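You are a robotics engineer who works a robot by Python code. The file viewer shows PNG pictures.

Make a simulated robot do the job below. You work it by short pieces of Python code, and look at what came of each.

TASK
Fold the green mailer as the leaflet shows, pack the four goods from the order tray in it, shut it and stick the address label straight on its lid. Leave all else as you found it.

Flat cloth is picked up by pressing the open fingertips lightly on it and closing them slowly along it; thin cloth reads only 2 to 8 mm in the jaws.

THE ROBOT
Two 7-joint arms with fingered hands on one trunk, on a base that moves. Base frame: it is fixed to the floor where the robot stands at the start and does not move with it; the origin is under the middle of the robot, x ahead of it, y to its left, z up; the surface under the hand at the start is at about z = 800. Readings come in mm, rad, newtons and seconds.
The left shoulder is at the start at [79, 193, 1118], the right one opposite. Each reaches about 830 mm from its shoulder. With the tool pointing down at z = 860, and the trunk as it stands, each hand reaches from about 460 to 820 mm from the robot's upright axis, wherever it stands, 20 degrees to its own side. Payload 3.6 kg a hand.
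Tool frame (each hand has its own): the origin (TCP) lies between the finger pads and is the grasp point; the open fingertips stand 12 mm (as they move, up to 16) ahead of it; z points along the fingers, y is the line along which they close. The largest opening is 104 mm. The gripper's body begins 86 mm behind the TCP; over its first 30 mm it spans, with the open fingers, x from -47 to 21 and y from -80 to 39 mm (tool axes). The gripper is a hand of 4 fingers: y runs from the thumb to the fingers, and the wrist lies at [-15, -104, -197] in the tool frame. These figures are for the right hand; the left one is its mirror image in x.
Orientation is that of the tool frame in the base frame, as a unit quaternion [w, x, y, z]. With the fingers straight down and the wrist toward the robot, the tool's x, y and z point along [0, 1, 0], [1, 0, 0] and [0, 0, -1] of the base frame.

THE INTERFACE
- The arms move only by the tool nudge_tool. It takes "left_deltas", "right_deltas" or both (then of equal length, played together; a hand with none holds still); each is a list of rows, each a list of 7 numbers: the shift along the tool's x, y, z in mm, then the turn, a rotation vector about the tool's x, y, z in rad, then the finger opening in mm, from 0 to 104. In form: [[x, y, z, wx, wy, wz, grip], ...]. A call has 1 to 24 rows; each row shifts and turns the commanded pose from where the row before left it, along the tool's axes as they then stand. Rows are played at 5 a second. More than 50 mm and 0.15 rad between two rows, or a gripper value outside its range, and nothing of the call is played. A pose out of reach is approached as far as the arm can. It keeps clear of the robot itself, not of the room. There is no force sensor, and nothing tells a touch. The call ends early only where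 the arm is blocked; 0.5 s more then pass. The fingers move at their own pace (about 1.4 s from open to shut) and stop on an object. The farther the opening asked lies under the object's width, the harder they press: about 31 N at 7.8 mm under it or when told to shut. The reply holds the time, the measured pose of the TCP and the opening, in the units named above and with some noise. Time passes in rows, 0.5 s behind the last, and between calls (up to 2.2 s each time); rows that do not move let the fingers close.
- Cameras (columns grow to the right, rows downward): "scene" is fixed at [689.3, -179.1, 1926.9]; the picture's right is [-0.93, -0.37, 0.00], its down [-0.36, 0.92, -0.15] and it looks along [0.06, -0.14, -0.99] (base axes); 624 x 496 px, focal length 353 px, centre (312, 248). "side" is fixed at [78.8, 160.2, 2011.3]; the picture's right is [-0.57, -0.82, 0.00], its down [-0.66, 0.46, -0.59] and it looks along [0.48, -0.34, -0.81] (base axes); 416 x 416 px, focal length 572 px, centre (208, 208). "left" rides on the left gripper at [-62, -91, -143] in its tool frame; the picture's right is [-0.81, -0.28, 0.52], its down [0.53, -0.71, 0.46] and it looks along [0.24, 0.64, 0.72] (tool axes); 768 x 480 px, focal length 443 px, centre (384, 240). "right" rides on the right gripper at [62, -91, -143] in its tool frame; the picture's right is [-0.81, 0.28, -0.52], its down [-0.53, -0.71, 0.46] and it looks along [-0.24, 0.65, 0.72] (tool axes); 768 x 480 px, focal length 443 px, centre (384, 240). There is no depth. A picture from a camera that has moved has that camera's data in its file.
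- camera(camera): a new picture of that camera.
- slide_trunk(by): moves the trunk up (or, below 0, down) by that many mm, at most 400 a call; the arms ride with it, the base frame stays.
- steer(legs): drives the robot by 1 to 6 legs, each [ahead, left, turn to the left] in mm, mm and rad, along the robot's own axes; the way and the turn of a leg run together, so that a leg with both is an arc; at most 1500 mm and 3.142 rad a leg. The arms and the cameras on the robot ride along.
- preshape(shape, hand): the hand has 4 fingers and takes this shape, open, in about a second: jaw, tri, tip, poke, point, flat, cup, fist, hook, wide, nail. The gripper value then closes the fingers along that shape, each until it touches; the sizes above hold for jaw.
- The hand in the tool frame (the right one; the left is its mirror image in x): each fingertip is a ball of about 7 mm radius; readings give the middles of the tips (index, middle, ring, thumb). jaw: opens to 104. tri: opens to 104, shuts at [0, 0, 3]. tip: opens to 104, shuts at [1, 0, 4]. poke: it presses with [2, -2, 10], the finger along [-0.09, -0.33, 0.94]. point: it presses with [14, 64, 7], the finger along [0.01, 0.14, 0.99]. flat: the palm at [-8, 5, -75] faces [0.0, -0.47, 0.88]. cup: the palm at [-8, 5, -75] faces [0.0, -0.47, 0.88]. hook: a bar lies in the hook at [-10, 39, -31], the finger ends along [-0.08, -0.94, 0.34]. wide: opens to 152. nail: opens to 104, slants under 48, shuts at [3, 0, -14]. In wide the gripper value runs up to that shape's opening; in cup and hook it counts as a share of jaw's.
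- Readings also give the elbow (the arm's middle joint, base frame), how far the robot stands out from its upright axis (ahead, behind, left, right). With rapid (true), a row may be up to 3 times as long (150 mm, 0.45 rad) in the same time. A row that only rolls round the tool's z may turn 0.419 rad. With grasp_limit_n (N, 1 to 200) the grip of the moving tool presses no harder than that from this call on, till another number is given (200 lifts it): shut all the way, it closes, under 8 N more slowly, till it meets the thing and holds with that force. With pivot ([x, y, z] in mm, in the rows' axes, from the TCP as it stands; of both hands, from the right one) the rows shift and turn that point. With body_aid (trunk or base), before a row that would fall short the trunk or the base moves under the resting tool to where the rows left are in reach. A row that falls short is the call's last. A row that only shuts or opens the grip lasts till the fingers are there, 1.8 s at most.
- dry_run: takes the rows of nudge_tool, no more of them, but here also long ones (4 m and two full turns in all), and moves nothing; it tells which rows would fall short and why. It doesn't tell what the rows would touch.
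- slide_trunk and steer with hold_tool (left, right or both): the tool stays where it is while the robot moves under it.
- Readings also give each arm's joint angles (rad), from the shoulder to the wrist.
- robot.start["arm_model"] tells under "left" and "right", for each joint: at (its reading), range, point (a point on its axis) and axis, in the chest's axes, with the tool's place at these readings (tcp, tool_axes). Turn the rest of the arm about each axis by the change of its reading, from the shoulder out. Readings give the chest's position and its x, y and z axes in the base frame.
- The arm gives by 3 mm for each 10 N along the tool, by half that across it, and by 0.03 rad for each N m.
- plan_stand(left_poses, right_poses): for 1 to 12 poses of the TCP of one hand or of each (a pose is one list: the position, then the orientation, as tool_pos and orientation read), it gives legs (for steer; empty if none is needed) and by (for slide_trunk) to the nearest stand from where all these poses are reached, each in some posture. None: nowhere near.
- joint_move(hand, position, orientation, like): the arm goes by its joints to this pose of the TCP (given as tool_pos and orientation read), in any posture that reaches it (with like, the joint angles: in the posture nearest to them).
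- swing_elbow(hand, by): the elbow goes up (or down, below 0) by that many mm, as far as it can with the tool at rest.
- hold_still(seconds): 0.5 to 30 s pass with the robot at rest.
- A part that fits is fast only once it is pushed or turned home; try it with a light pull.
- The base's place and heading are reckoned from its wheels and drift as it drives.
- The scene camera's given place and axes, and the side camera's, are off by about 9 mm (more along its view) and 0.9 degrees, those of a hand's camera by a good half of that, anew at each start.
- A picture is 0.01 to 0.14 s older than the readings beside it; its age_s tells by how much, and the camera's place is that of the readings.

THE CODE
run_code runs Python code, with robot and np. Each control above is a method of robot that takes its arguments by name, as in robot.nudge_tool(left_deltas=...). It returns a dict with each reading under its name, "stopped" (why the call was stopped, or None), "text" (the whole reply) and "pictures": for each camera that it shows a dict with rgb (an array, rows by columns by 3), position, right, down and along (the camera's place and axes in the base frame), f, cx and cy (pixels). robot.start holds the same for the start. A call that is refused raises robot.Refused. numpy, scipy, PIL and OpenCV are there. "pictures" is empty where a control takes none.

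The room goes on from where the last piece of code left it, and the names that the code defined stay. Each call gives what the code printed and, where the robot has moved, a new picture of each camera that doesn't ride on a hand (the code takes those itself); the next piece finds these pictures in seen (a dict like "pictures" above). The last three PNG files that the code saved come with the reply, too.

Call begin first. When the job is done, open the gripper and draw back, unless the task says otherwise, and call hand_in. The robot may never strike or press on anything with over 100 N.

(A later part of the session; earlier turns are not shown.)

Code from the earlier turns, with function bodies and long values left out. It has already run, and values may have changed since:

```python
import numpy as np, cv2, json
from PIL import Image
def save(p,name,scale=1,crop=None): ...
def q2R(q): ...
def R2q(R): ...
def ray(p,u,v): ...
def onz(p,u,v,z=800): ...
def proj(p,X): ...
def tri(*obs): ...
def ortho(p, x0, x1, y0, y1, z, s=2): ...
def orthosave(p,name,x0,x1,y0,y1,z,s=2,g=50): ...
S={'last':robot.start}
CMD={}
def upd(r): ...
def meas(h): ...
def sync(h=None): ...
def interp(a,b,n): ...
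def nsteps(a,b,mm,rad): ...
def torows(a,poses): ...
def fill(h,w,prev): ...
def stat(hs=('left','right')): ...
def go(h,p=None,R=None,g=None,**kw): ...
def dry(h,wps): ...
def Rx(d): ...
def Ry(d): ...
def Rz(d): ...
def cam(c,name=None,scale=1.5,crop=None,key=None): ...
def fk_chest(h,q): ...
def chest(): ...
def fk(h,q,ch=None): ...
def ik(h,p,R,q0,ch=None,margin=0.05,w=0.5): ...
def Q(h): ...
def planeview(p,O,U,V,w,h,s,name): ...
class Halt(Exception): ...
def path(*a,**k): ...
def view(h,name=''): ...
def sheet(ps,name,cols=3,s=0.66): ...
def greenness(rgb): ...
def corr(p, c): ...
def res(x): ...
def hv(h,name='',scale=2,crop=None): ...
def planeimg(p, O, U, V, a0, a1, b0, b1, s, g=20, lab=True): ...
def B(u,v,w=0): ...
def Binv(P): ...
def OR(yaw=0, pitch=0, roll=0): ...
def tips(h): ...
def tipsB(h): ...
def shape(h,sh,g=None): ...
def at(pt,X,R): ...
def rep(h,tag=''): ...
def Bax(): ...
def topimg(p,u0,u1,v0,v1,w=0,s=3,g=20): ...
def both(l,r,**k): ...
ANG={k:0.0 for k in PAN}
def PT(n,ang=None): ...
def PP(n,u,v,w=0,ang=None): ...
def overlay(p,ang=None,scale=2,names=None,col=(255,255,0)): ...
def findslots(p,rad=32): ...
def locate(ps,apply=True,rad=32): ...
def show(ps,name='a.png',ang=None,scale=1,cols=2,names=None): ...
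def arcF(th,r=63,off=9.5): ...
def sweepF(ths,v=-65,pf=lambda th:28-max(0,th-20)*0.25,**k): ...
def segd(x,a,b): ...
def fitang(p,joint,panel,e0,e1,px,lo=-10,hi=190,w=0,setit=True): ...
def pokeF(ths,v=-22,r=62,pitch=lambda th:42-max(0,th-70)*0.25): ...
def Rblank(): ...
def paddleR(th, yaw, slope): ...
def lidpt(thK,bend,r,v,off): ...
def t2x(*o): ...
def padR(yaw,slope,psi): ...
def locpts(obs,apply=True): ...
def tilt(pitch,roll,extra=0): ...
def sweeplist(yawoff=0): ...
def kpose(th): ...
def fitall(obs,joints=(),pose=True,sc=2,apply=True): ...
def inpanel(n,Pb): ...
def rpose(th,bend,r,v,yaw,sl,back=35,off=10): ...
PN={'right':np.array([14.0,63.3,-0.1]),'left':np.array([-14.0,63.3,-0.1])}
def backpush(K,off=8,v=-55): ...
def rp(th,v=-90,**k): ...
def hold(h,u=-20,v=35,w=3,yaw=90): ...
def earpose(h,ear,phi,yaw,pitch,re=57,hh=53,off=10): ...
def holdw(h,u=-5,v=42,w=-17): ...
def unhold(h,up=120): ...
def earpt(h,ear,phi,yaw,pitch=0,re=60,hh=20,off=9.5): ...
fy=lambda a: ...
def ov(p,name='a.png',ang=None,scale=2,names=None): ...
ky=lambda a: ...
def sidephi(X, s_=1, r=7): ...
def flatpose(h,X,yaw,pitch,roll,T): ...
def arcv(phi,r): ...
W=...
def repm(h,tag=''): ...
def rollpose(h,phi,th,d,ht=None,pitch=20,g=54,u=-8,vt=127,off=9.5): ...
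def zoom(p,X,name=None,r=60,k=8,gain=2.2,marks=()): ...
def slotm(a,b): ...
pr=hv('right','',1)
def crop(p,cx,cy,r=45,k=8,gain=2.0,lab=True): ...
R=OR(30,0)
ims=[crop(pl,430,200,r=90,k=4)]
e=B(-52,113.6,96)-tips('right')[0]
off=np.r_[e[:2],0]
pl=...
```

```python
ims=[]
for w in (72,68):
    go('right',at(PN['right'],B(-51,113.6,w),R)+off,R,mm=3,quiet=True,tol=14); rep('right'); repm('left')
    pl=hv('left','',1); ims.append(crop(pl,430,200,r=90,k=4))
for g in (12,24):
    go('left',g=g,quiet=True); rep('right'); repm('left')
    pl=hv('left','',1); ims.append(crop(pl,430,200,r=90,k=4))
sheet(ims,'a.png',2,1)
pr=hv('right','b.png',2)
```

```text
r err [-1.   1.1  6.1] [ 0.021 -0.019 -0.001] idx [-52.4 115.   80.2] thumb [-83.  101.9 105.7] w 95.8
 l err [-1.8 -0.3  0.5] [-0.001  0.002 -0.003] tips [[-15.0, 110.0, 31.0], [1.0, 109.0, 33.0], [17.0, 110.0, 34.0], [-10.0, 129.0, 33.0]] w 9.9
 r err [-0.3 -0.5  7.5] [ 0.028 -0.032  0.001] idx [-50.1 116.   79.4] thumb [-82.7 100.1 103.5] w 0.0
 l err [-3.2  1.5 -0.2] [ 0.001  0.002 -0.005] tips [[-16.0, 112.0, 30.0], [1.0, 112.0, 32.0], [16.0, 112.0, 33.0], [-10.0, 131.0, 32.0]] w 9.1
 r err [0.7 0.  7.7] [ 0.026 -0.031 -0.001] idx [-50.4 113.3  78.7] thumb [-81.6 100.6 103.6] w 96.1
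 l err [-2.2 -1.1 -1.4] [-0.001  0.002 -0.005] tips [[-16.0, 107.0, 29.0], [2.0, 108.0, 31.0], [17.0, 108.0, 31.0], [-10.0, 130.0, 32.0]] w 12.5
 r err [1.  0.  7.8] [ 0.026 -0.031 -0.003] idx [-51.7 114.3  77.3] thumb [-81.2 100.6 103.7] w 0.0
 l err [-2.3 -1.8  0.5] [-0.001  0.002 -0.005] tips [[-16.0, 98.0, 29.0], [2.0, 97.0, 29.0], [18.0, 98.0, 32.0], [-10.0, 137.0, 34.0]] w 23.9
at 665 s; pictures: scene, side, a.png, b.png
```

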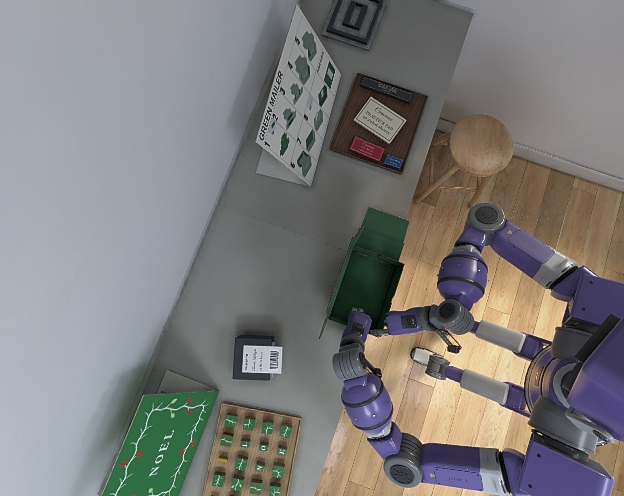

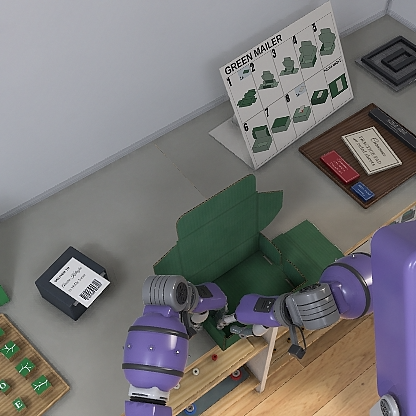

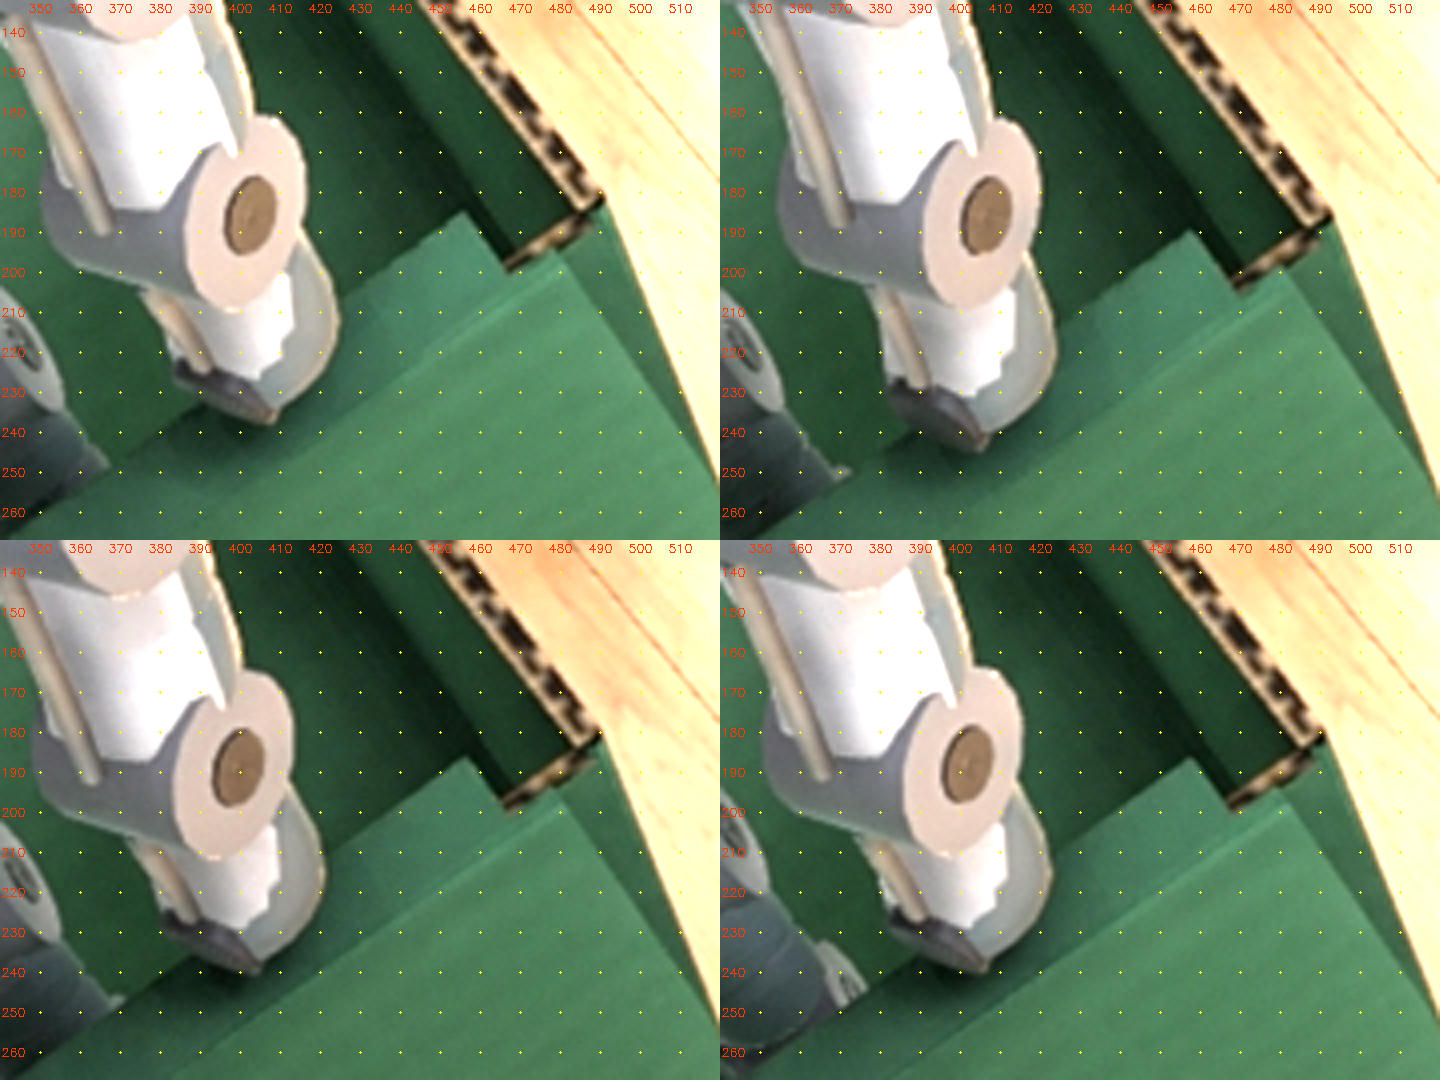

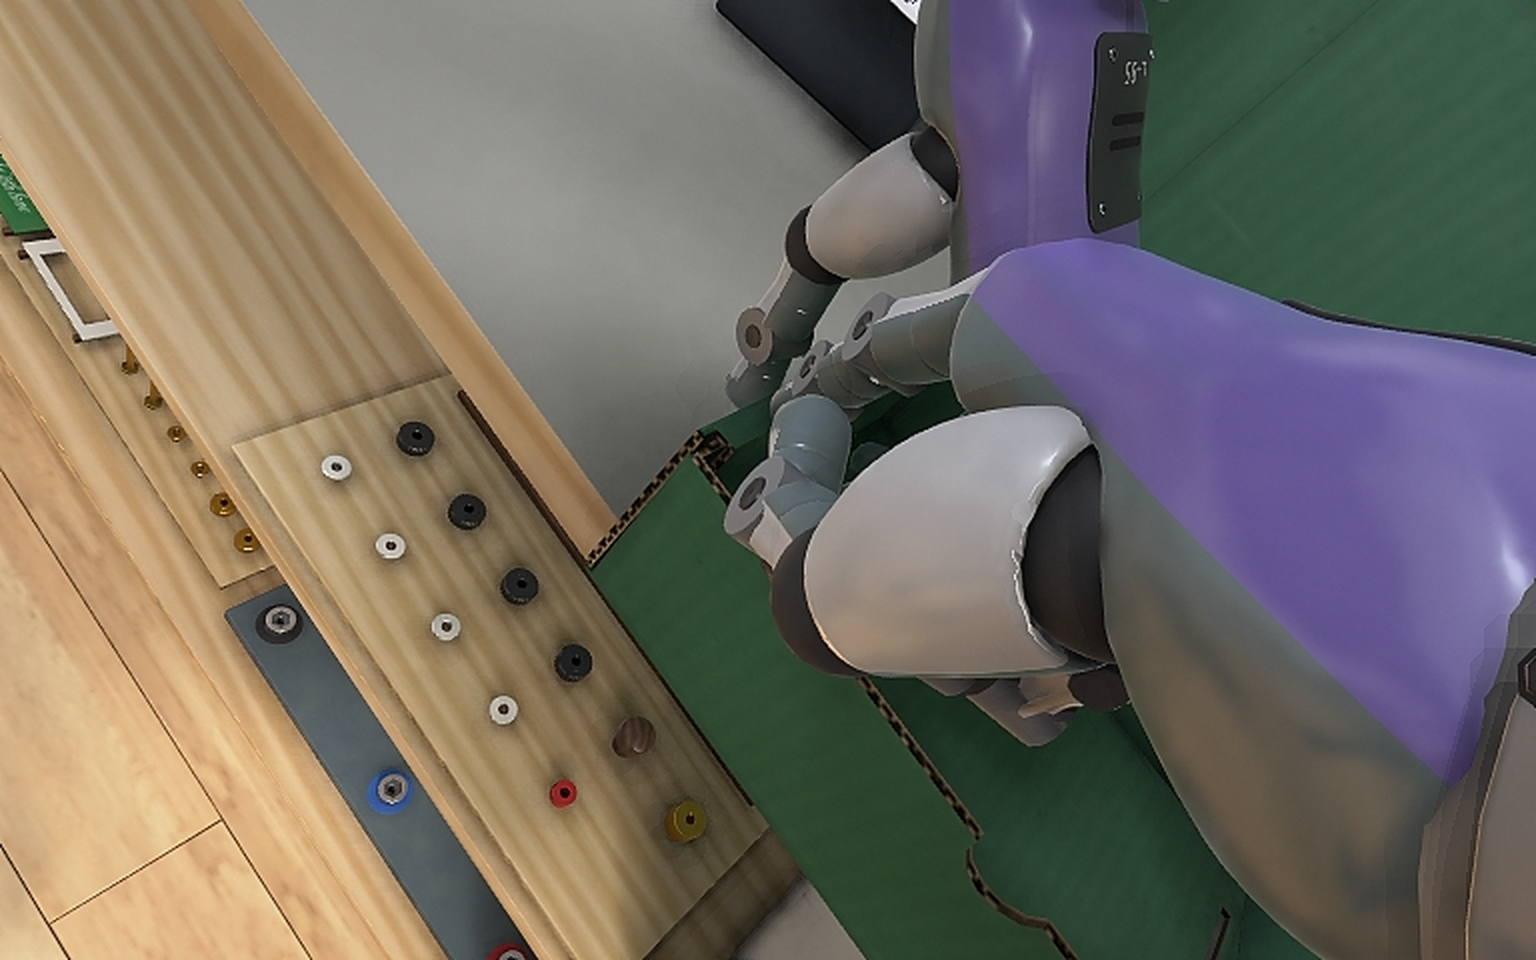

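```python
go('right',at(PN['right'],B(-51,113.6,96),R)+off,R,mm=5,quiet=True,tol=14); repm('left')
pl=hv('left','',1); im0=crop(pl,430,200,r=90,k=4)
go('right',B(-30,-30,140),OR(70,0),quiet=True)
go('right',B(0,-40,95),OR(100,-5),quiet=True)
pr=hv('right','b.png',2)
sheet([im0,zoom(pr,B(-40.4,113,0),r=45,gain=3)],'a.png',2,1)
```

```text
l err [-1.6 -0.1 -0.9] [-0.001  0.002 -0.005] tips [[-16.0, 100.0, 28.0], [3.0, 101.0, 27.0], [19.0, 100.0, 31.0], [-10.0, 139.0, 33.0]] w 23.8
Traceback (most recent call last):
  File "code127", line 6, in <module>
    sheet([im0,zoom(pr,B(-40.4,113,0),r=45,gain=3)],'a.png',2,1)
    ~~~~~^^^^^^^^^^^^^^^^^^^^^^^^^^^^^^^^^^^^^^^^^^^^^^^^^^^^^^^
  File "code10", line 32, in sheet
    Image.fromarray(np.vstack([np.hstack(ims[i:i+cols]) for i in range(0,len(ims),cols)])).save(name)
                               ~~~~~~~~~^^^^^^^^^^^^^^^
ValueError: all the input array dimensions except for the concatenation axis must match exactly, but along dimension 0, the array at index 0 has size 540 and the array at index 1 has size 536
at 670 s; pictures: scene, side, b.png
```

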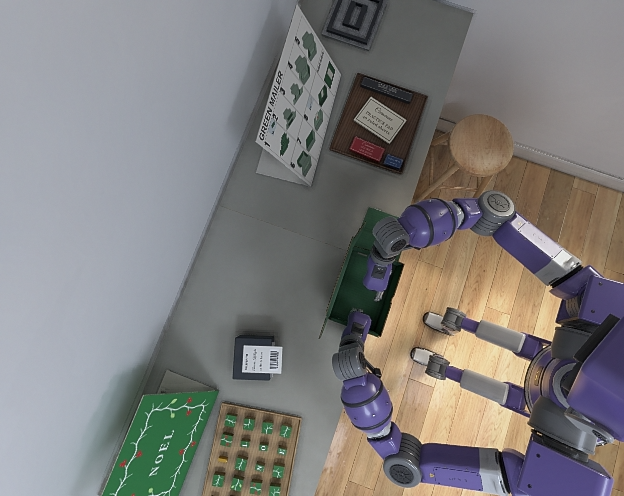

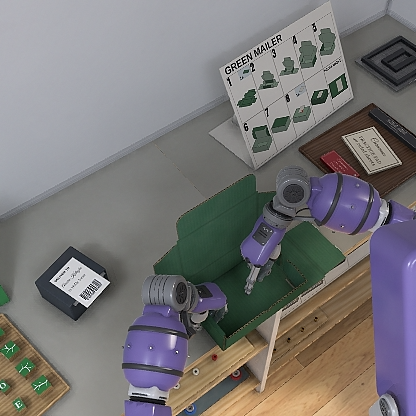

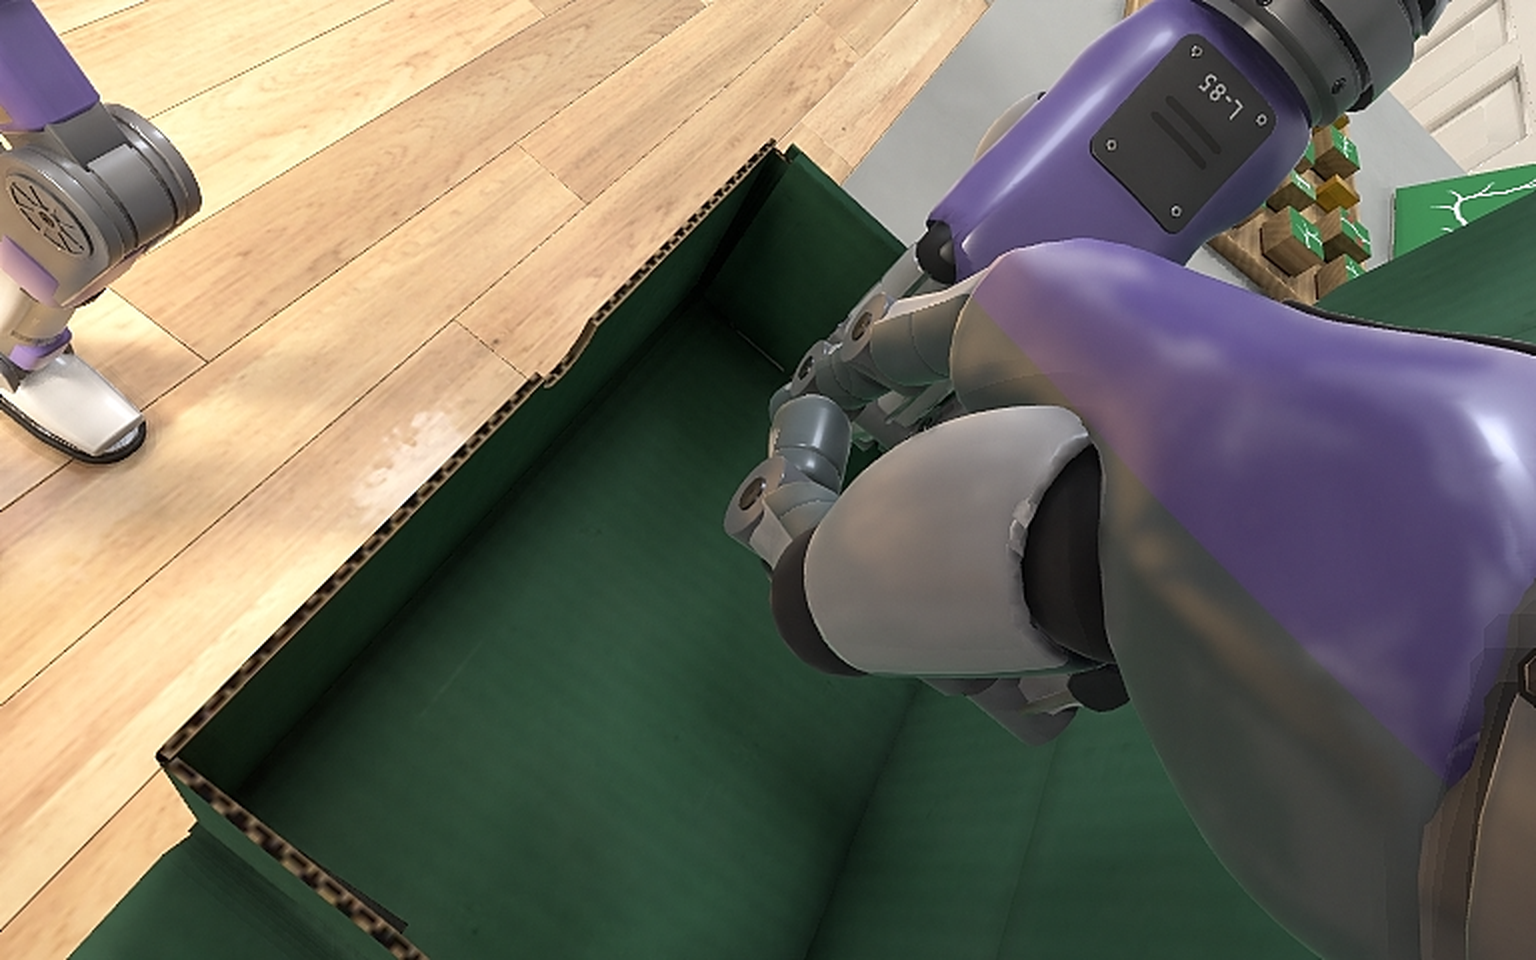

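```python
def sheet(ims,name,cols=2,sc=1):
    H=max(i.shape[0] for i in ims); W_=max(i.shape[1] for i in ims)
    ims=[cv2.copyMakeBorder(np.asarray(i).astype(np.uint8),0,H-i.shape[0],0,W_-i.shape[1],0) for i in ims]
    while len(ims)%cols: ims.append(np.zeros_like(ims[0]))
    im=np.vstack([np.hstack(ims[i:i+cols]) for i in range(0,len(ims),cols)])
    if sc!=1: im=cv2.resize(im,None,fx=sc,fy=sc,interpolation=cv2.INTER_CUBIC)
    Image.fromarray(im).save(name)
go('left',g=44,quiet=True); repm('left')
go('right',B(-10,-60,120),OR(75,0),quiet=True)
go('left',CMD['left'][0]+[0,0,90],mm=15,quiet=True)
go('left',B(-30,220,190),OR(-75,0),quiet=True)
go('right',B(0,-10,110),OR(75,0),quiet=True)
pr=hv('right','b.png',2); pl=hv('left','c.png',2)
sheet([zoom(pr,B(a*40.4,113,0),r=45,gain=3) for a in (-1,1)],'a.png',2,1)
```

```text
l err [-1.9  1.  -0.8] [-0.001  0.002 -0.005] tips [[-16.0, 92.0, 27.0], [1.0, 91.0, 26.0], [18.0, 90.0, 30.0], [-10.0, 149.0, 33.0]] w 43.1
at 677 s; pictures: scene, side, b.png, c.png, a.png
```

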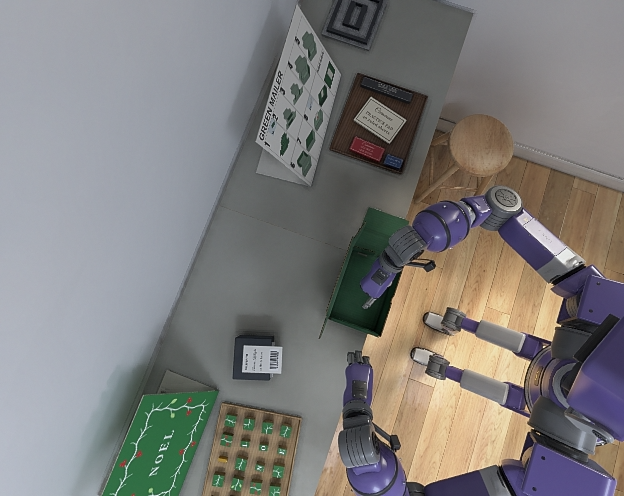

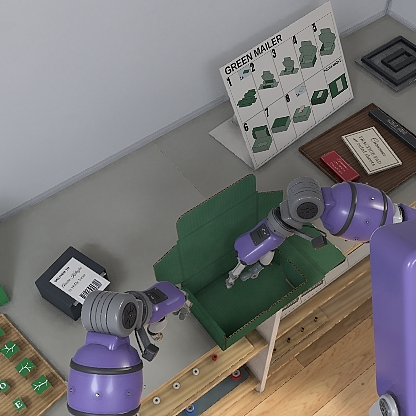

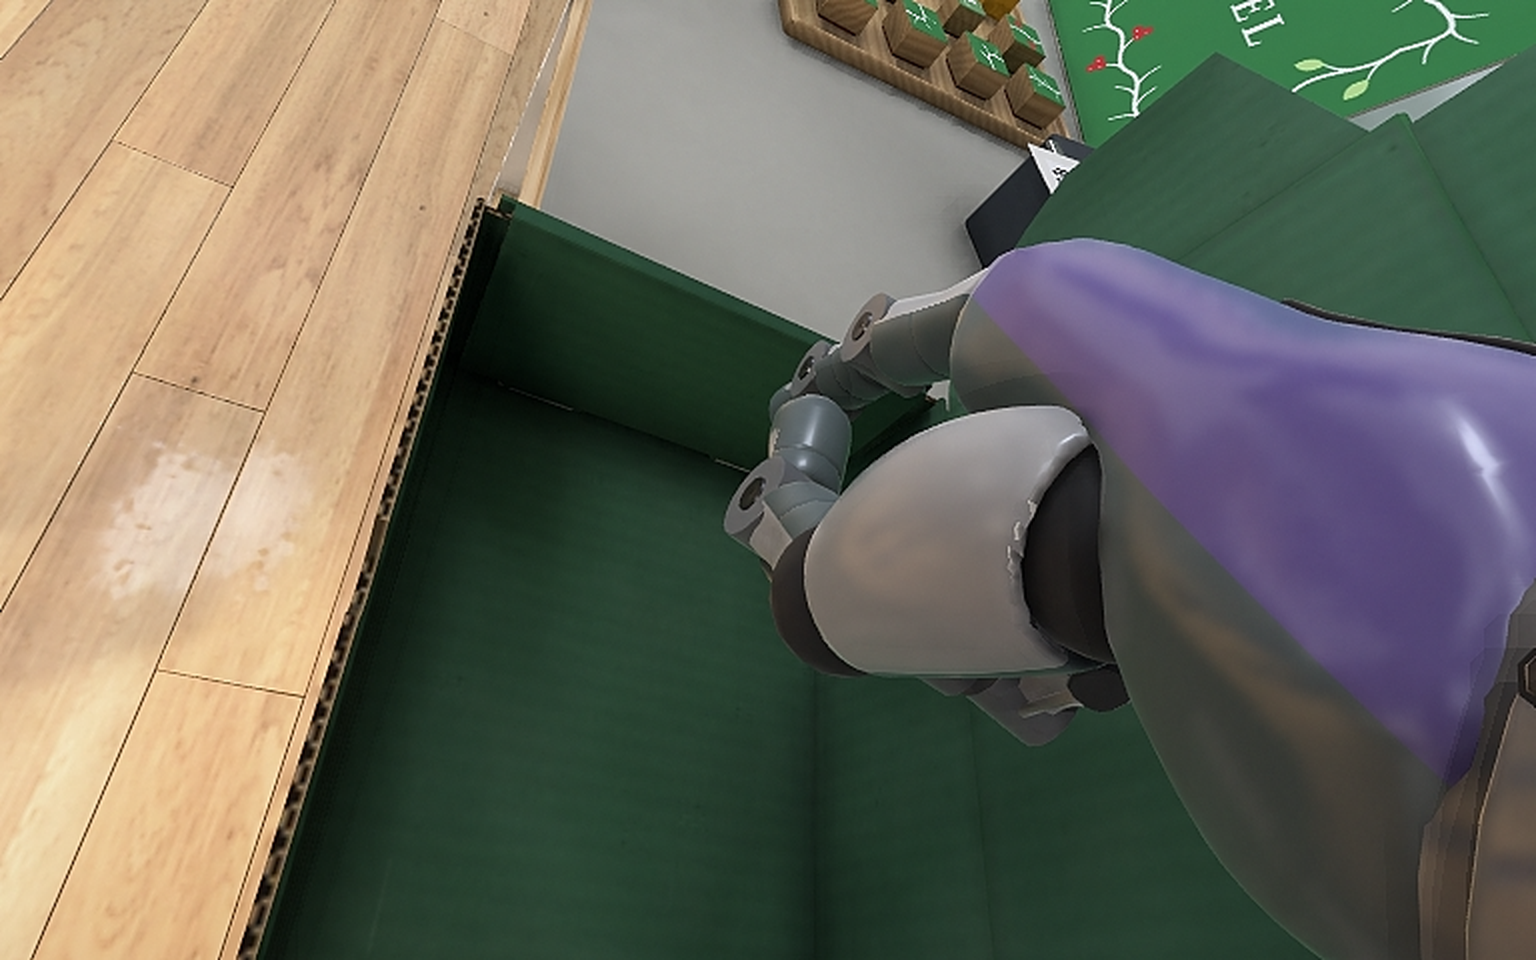

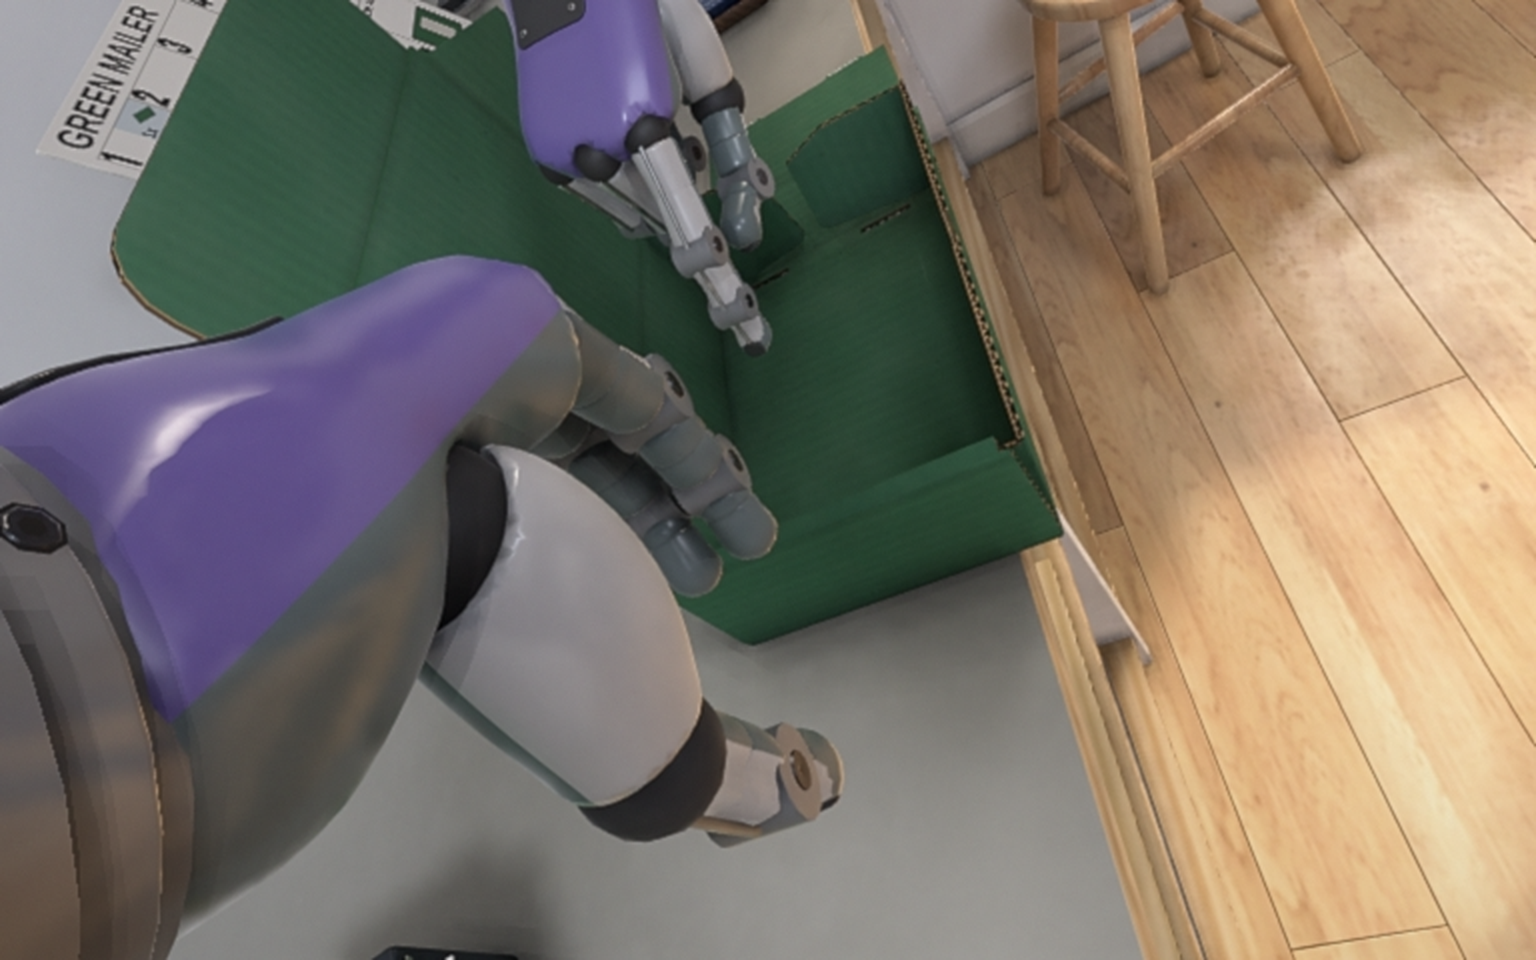

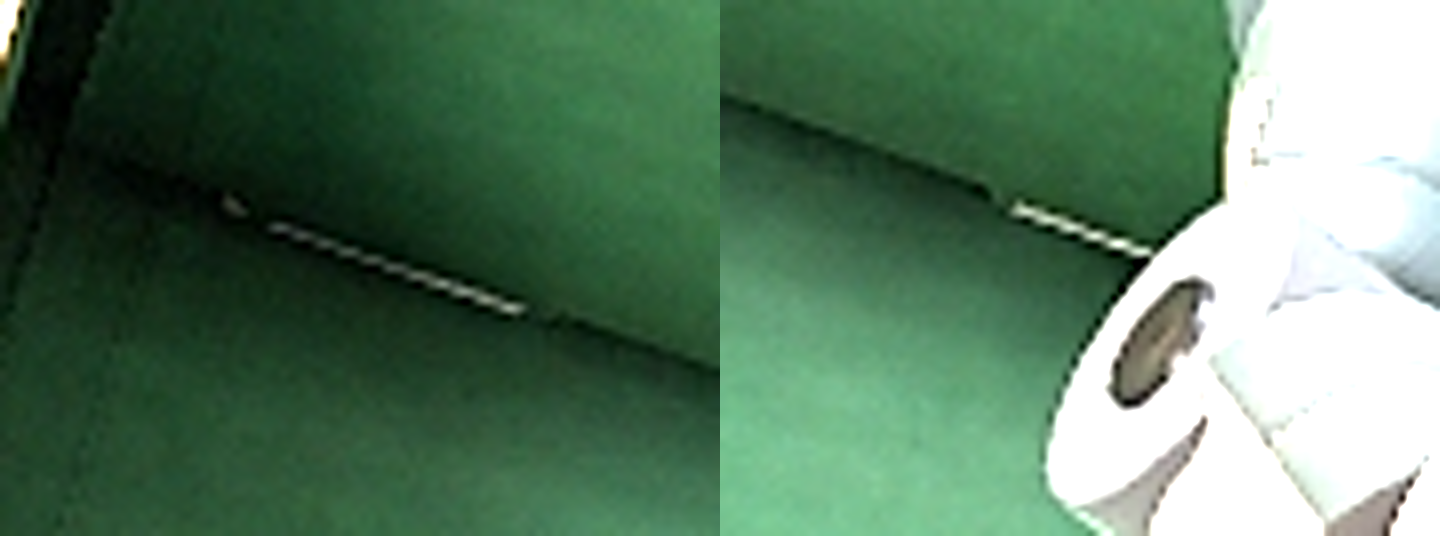

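```python
ANG.update(SL=90,DL=90,IL=90,eFL=90,eKL=90,K=89.5)
both((B(-40,200,200),OR(-70,0),None),(B(-40,-90,200),OR(70,0),None)) if False else None
path(L=[(B(-40,215,200),OR(-70,0),None)],Rr=[(B(-45,-100,190),OR(70,0),None)],quiet=True)
upd(robot.steer(legs=[[-45,-100,0]])); sync('left'); sync('right')
print([l for l in S['last']['text'].split('\n') if l.startswith(('robot x','chest p'))])
shape('left','wide',128)
path(L=[(B(-10,50,150),OR(-85,0),None)],Rr=[(B(-20,-230,150),OR(70,0),None)],quiet=True)
pl=hv('left','',1); pr=hv('right','',1); ov(pl,'a.png'); ov(pr,'b.png'); locate([pl,pr],apply=False)
```

```text
['robot x, y, heading: [-58.5, -316.5, 0.006]', 'chest position: [3.9, -315.8, 1135.5]']
blank [ 523.371 -267.761    5.468] n 2 res [-5.1 -0.5  5.1  0.5]
at 684 s; pictures: scene, side, a.png, b.png
```

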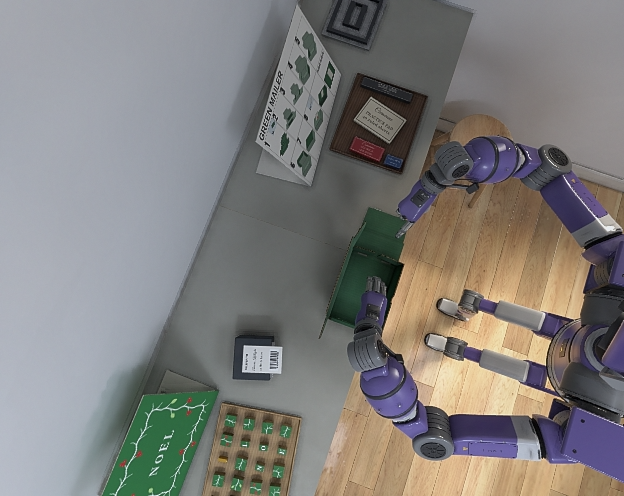

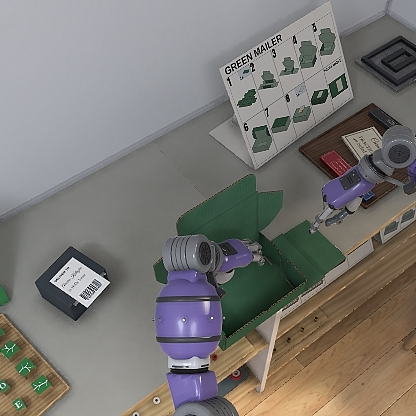

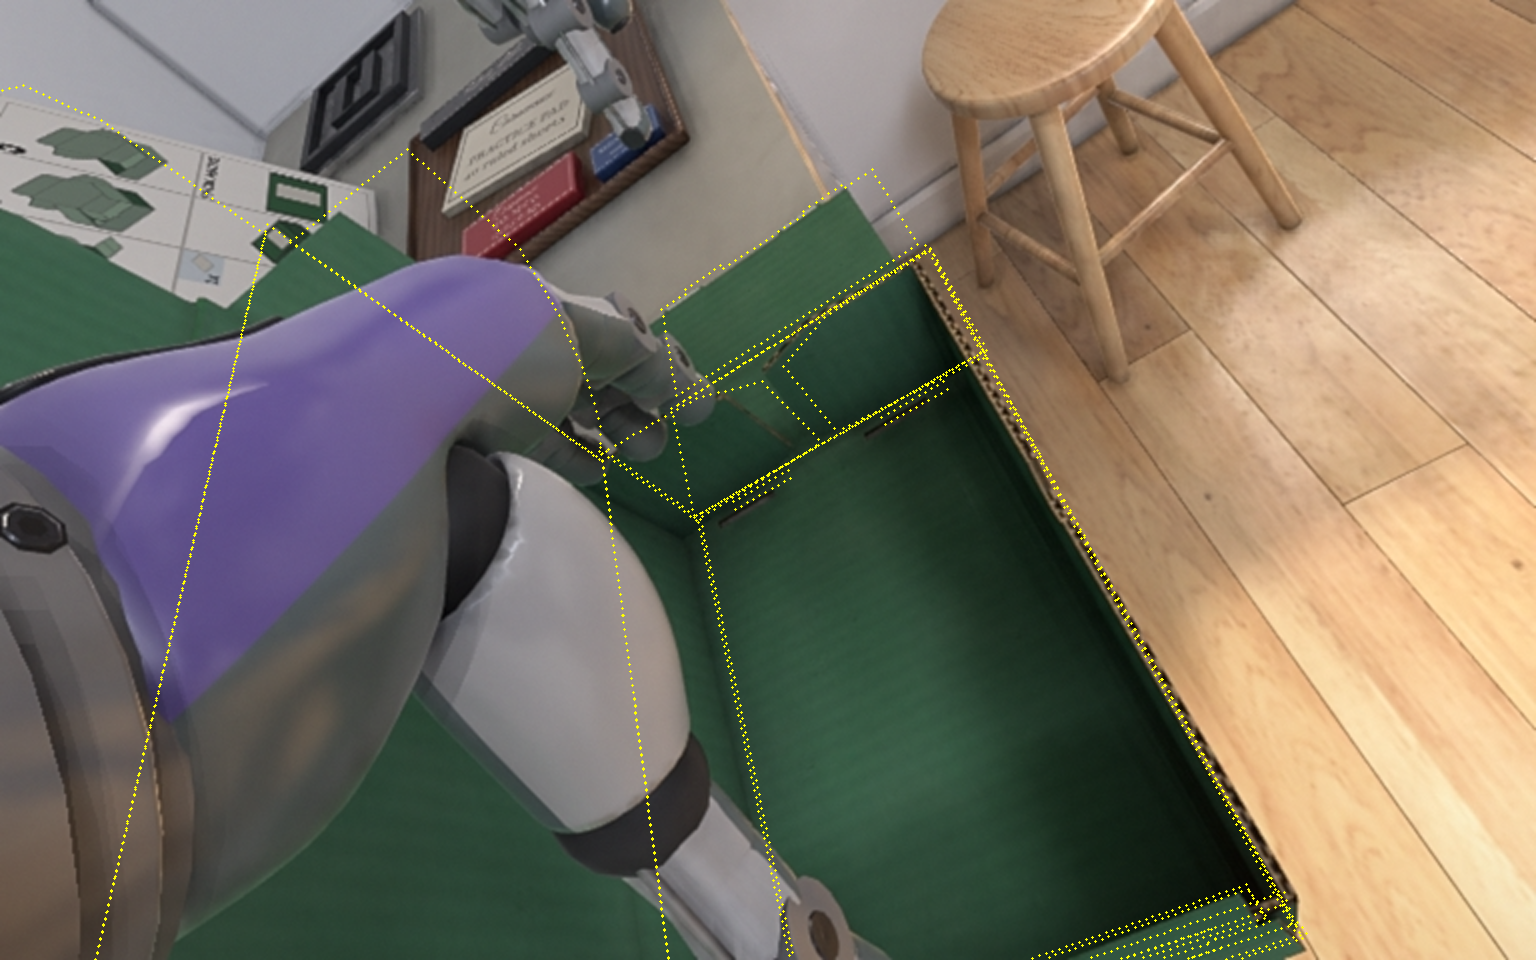

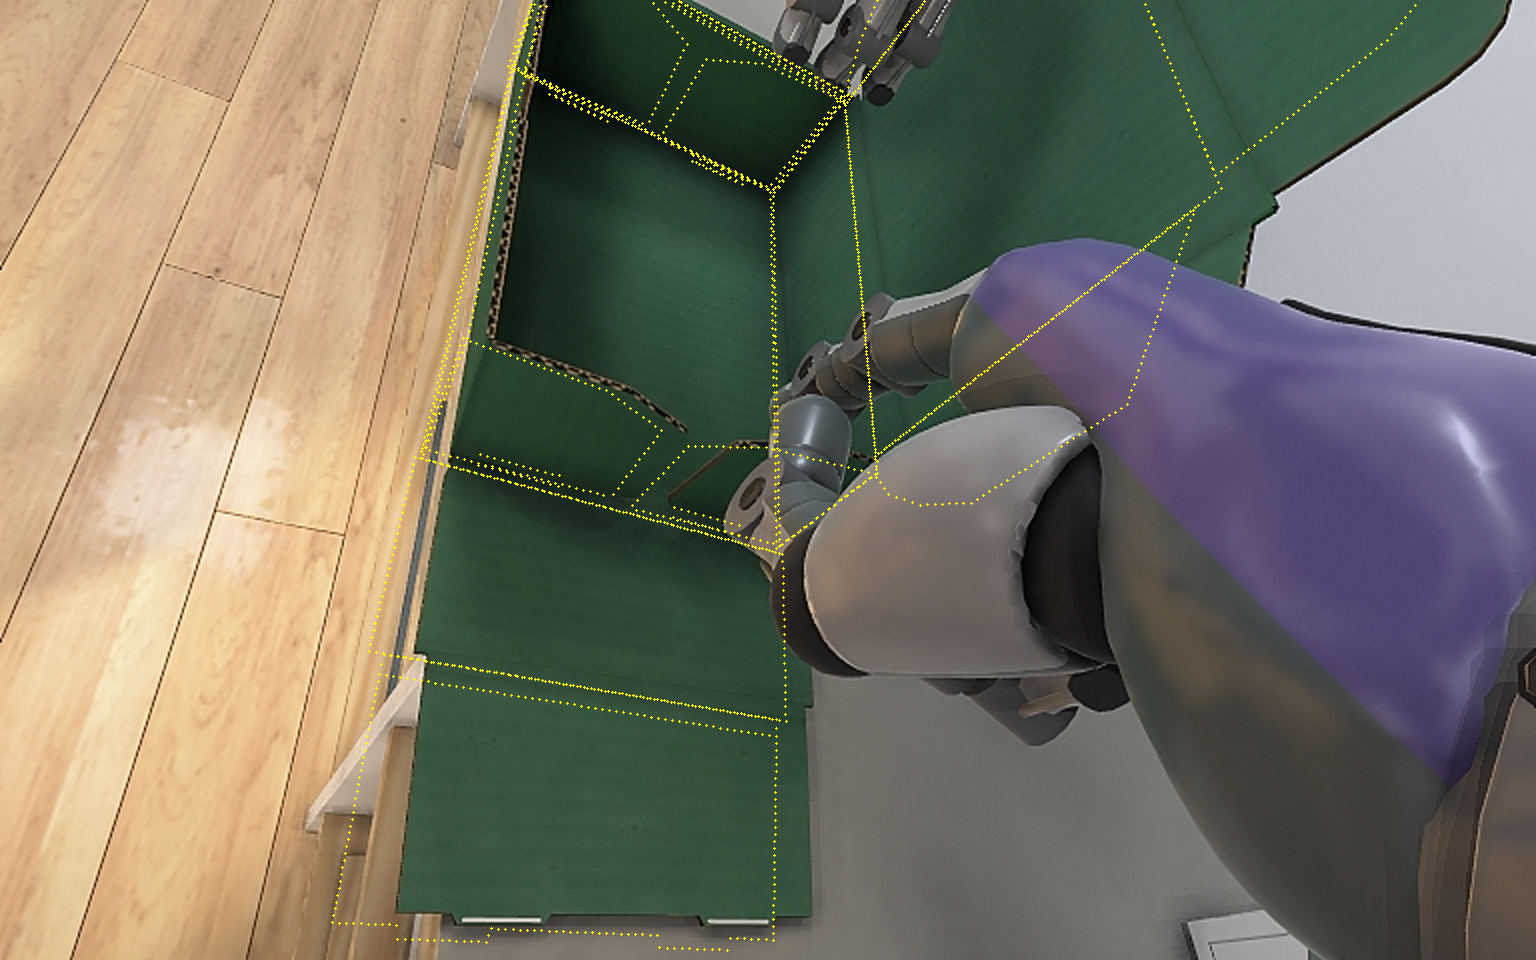

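```python
fitall([(pr,(398,911),'IR',(-71,-268.5)),(pr,(812,916),'IR',(71,-268.5)),(pr,(812,705),'SR',(78,-191.3)),(pr,(416,654),'SR',(-78,-191.3)),(pr,(1277,207),'lid',(298.6,-107.5)),
 (pl,(746,508),'base',(40.4,-111.4)),(pl,(893,421),'base',(-40.4,-111.4)),(pl,(849,190),'IR',(-71,-268.5)),(pl,(340,212),'wR',(269,-170.5)),(pl,(197,298),'lid',(298.6,-107.5)),(pl,(1295,897),'F',(-149,115)),(pr,(490,342),'F',(-149,-115))],joints=('lid','wR','F'))
print([Binv(onz(pr,x/2,y/2,800)).round(1) for x,y in [(444,915),(440,960)]],[Binv(onz(pl,x/2,y/2,800)).round(1) for x,y in [(826,196),(722,0)]])
show([pl,pr])
```

```text
pose [ 533.5 -263.4] 2.37 {'lid': np.float64(-7.4), 'wR': np.float64(14.8), 'F': np.float64(84.6)} res [-0.  3.  0.  0.  1.  0. -0. -0. -2.  3. -0.  2.  1. -0. -1.  0. -1. -1.  2.  1.  1.  2.  1.  0.]
[array([ -57.6, -267.8,   -3. ]), array([ -57.1, -279.6,   -3. ])] [array([ -59.6, -278.7,   -3. ]), array([ -60.7, -551.8,   -3. ])]
at 684 s; pictures: a.png
```

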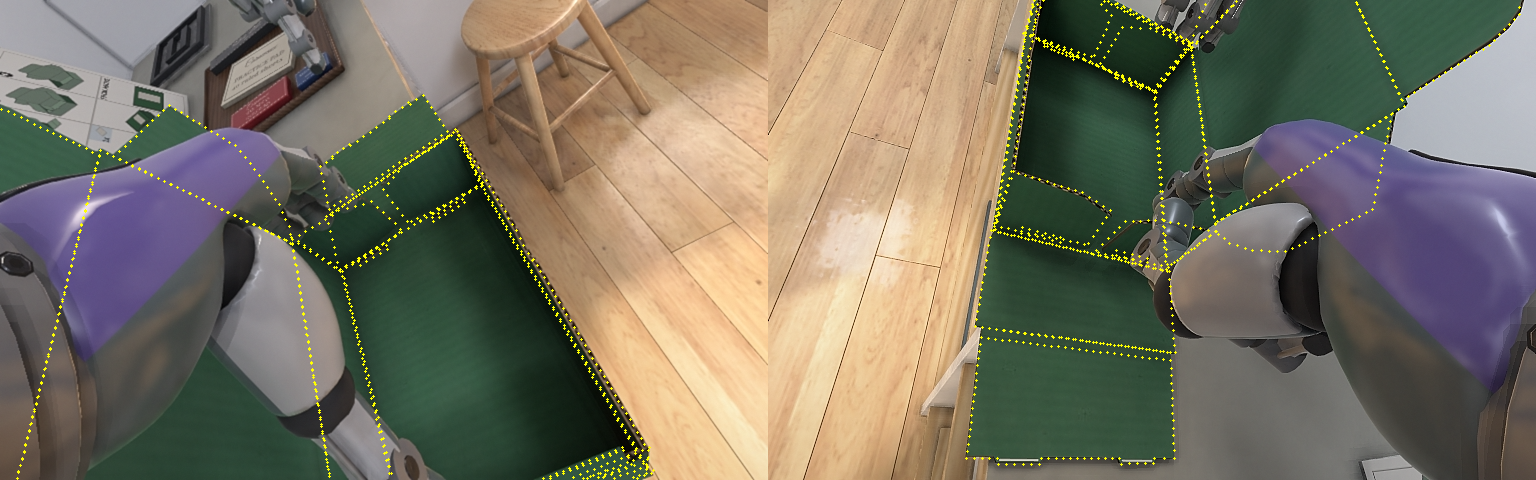

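```python
go('left',B(0,16,110),OR(-90,0),quiet=True)
go('left',B(0,16,12),mm=20,quiet=True)
go('left',B(0,16,-8),mm=3,quiet=True,tol=15); rep('left')
R=OR(25,5)
def wpt(a): return at(PN['right'],B(*PP('wR',215,-156,7.5,dict(ANG,wR=a))),R)
go('right',wpt(50),R,quiet=True); rep('right')
path(Rr=[(wpt(a),R,None) for a in (30,20,10,0,-8,-13)],mm=8,quiet=True); rep('right')
pl=hv('left','',1)
path(Rr=[(wpt(a),R,None) for a in (0,20,50)],quiet=True)
go('right',B(-20,-230,150),OR(70,0),quiet=True)
pr=hv('right','',1); pl2=hv('left','',1); show([pl,pr],ang=dict(ANG,wR=0))
go('right',B(-40,-260,170),OR(45,15),quiet=True)
pr2=hv('right','',1); ov(pr2,'b.png',dict(ANG,wR=0))
```

```text
l err [ 2.1 -1.4  9.3] [-0.016 -0.008  0.001] idx [ -4.  -56.1   6.5] thumb [ 2.1 87.1  6. ] w 128.6
 r err [ 0.7 -1.9 -0.1] [-0.002 -0.002 -0.006] idx [  43.6 -134.4  141.5] thumb [  11.6 -145.7  166.4] w 0.0
 r err [ 0.2 -2.3 -0.1] [-0.005 -0.003 -0.002] idx [  87.7 -159.   135.3] thumb [  55.8 -170.4  160.1] w 0.0
at 697 s; pictures: scene, side, a.png, b.png
```

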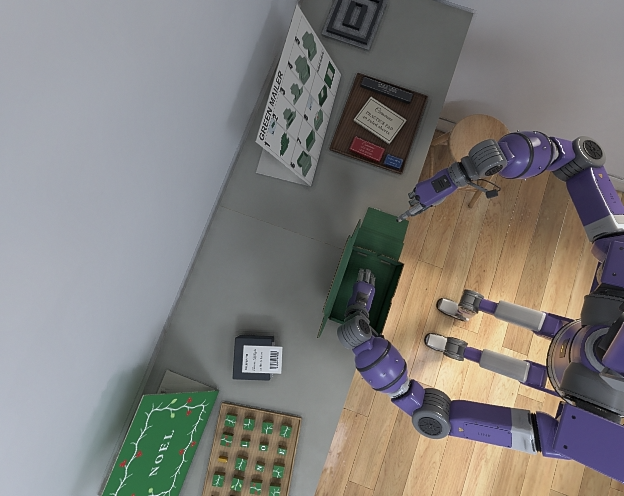

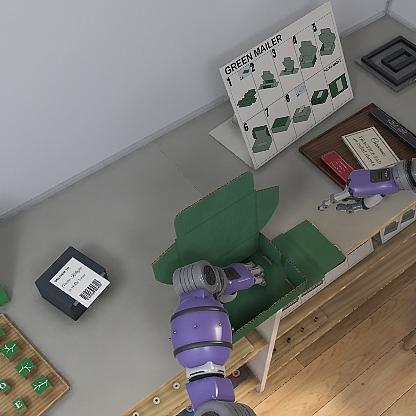

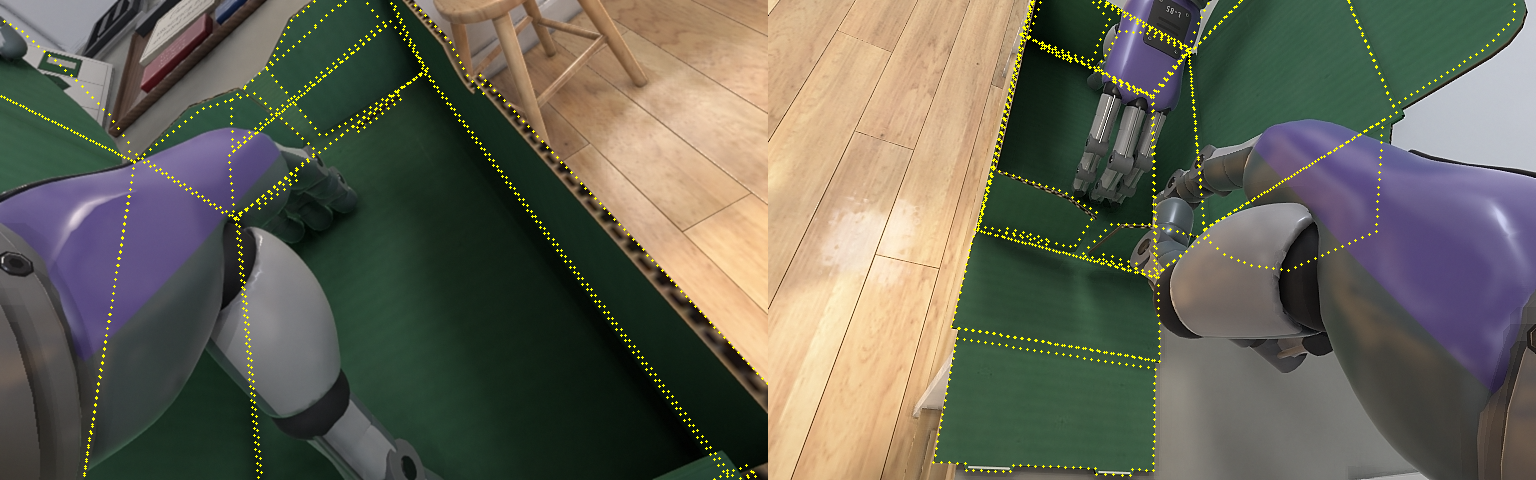

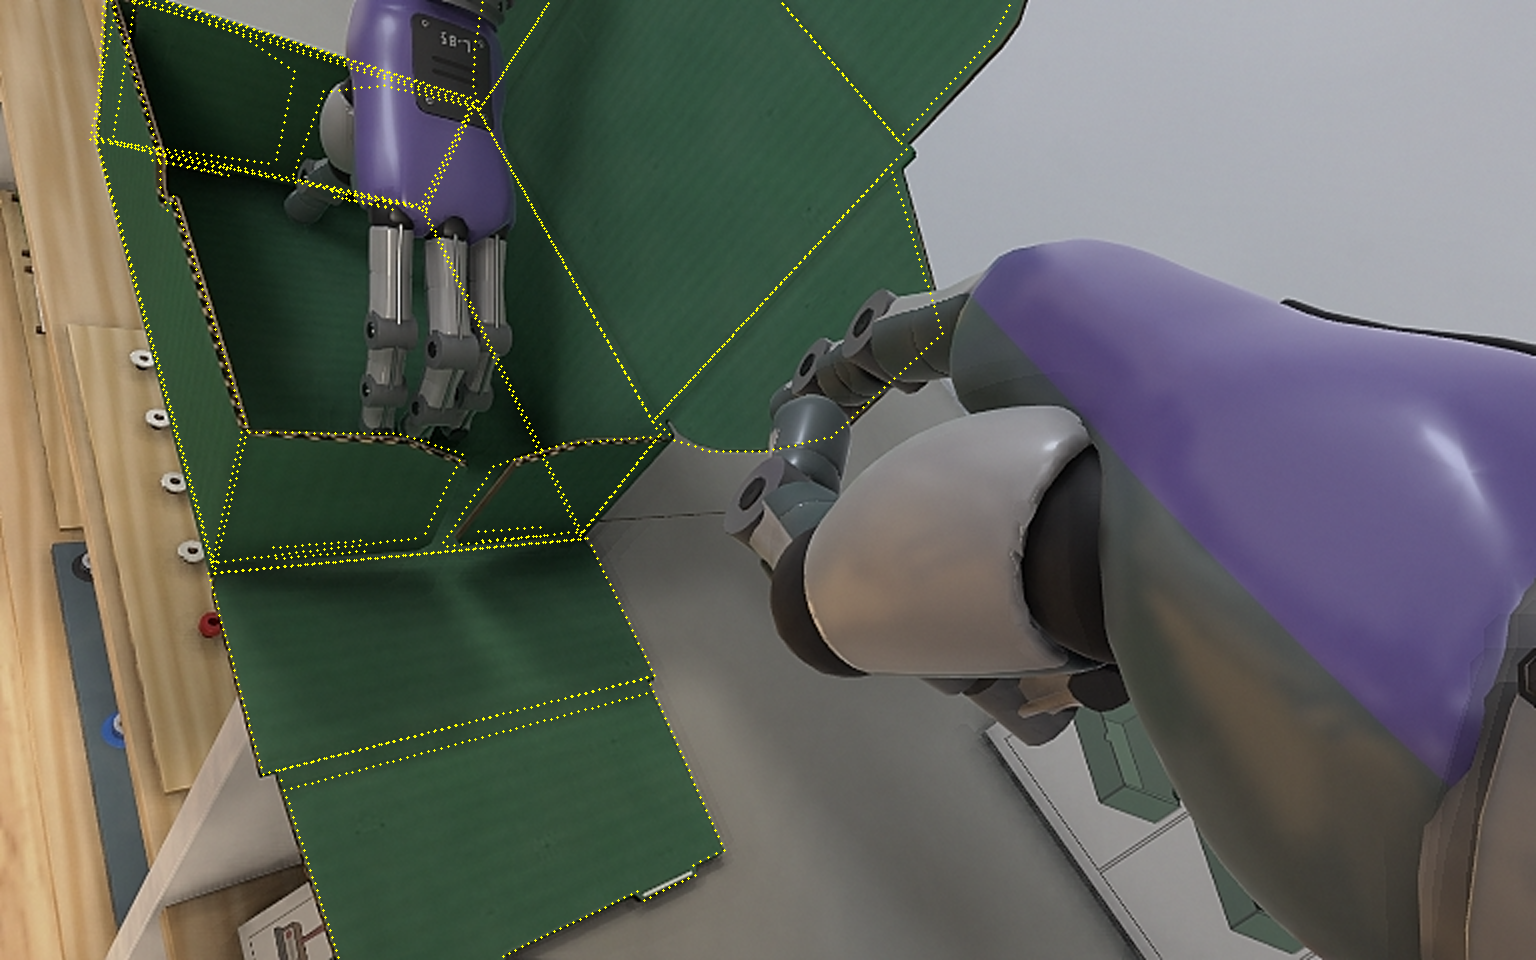

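```python
ANG.update(K=85.5,lid=-4,wR=3,F=86)
go('right',B(-120,-260,130),OR(40,15),quiet=True)
shape('right','flat'); upd(robot.hold_still(seconds=0.6))
TR=np.array(S['last']['right_fingertips']); print(TR)
wpr=[flatpose('right',*w,TR)+(None,) for w in W]
prer=flatpose('right',(-125,185,60),25,24,26,TR)+(None,)
d=dry('right',[prer]+wpr)
```

```text
[[ 11.5  96.1 -23.4]
 [-10.3 105.7 -19.4]
 [-32.5  98.  -24.4]
 [ 39.5  56.4 -47.2]]
every row is in reach
right fingertips at the last pose, as now bent (base frame): [[475.0, -403.0, 859.0], [499.0, -411.0, 862.0], [508.0, -433.0, 867.0], [423.0, -416.0, 859.0]]
at 700 s; pictures: scene, side
```

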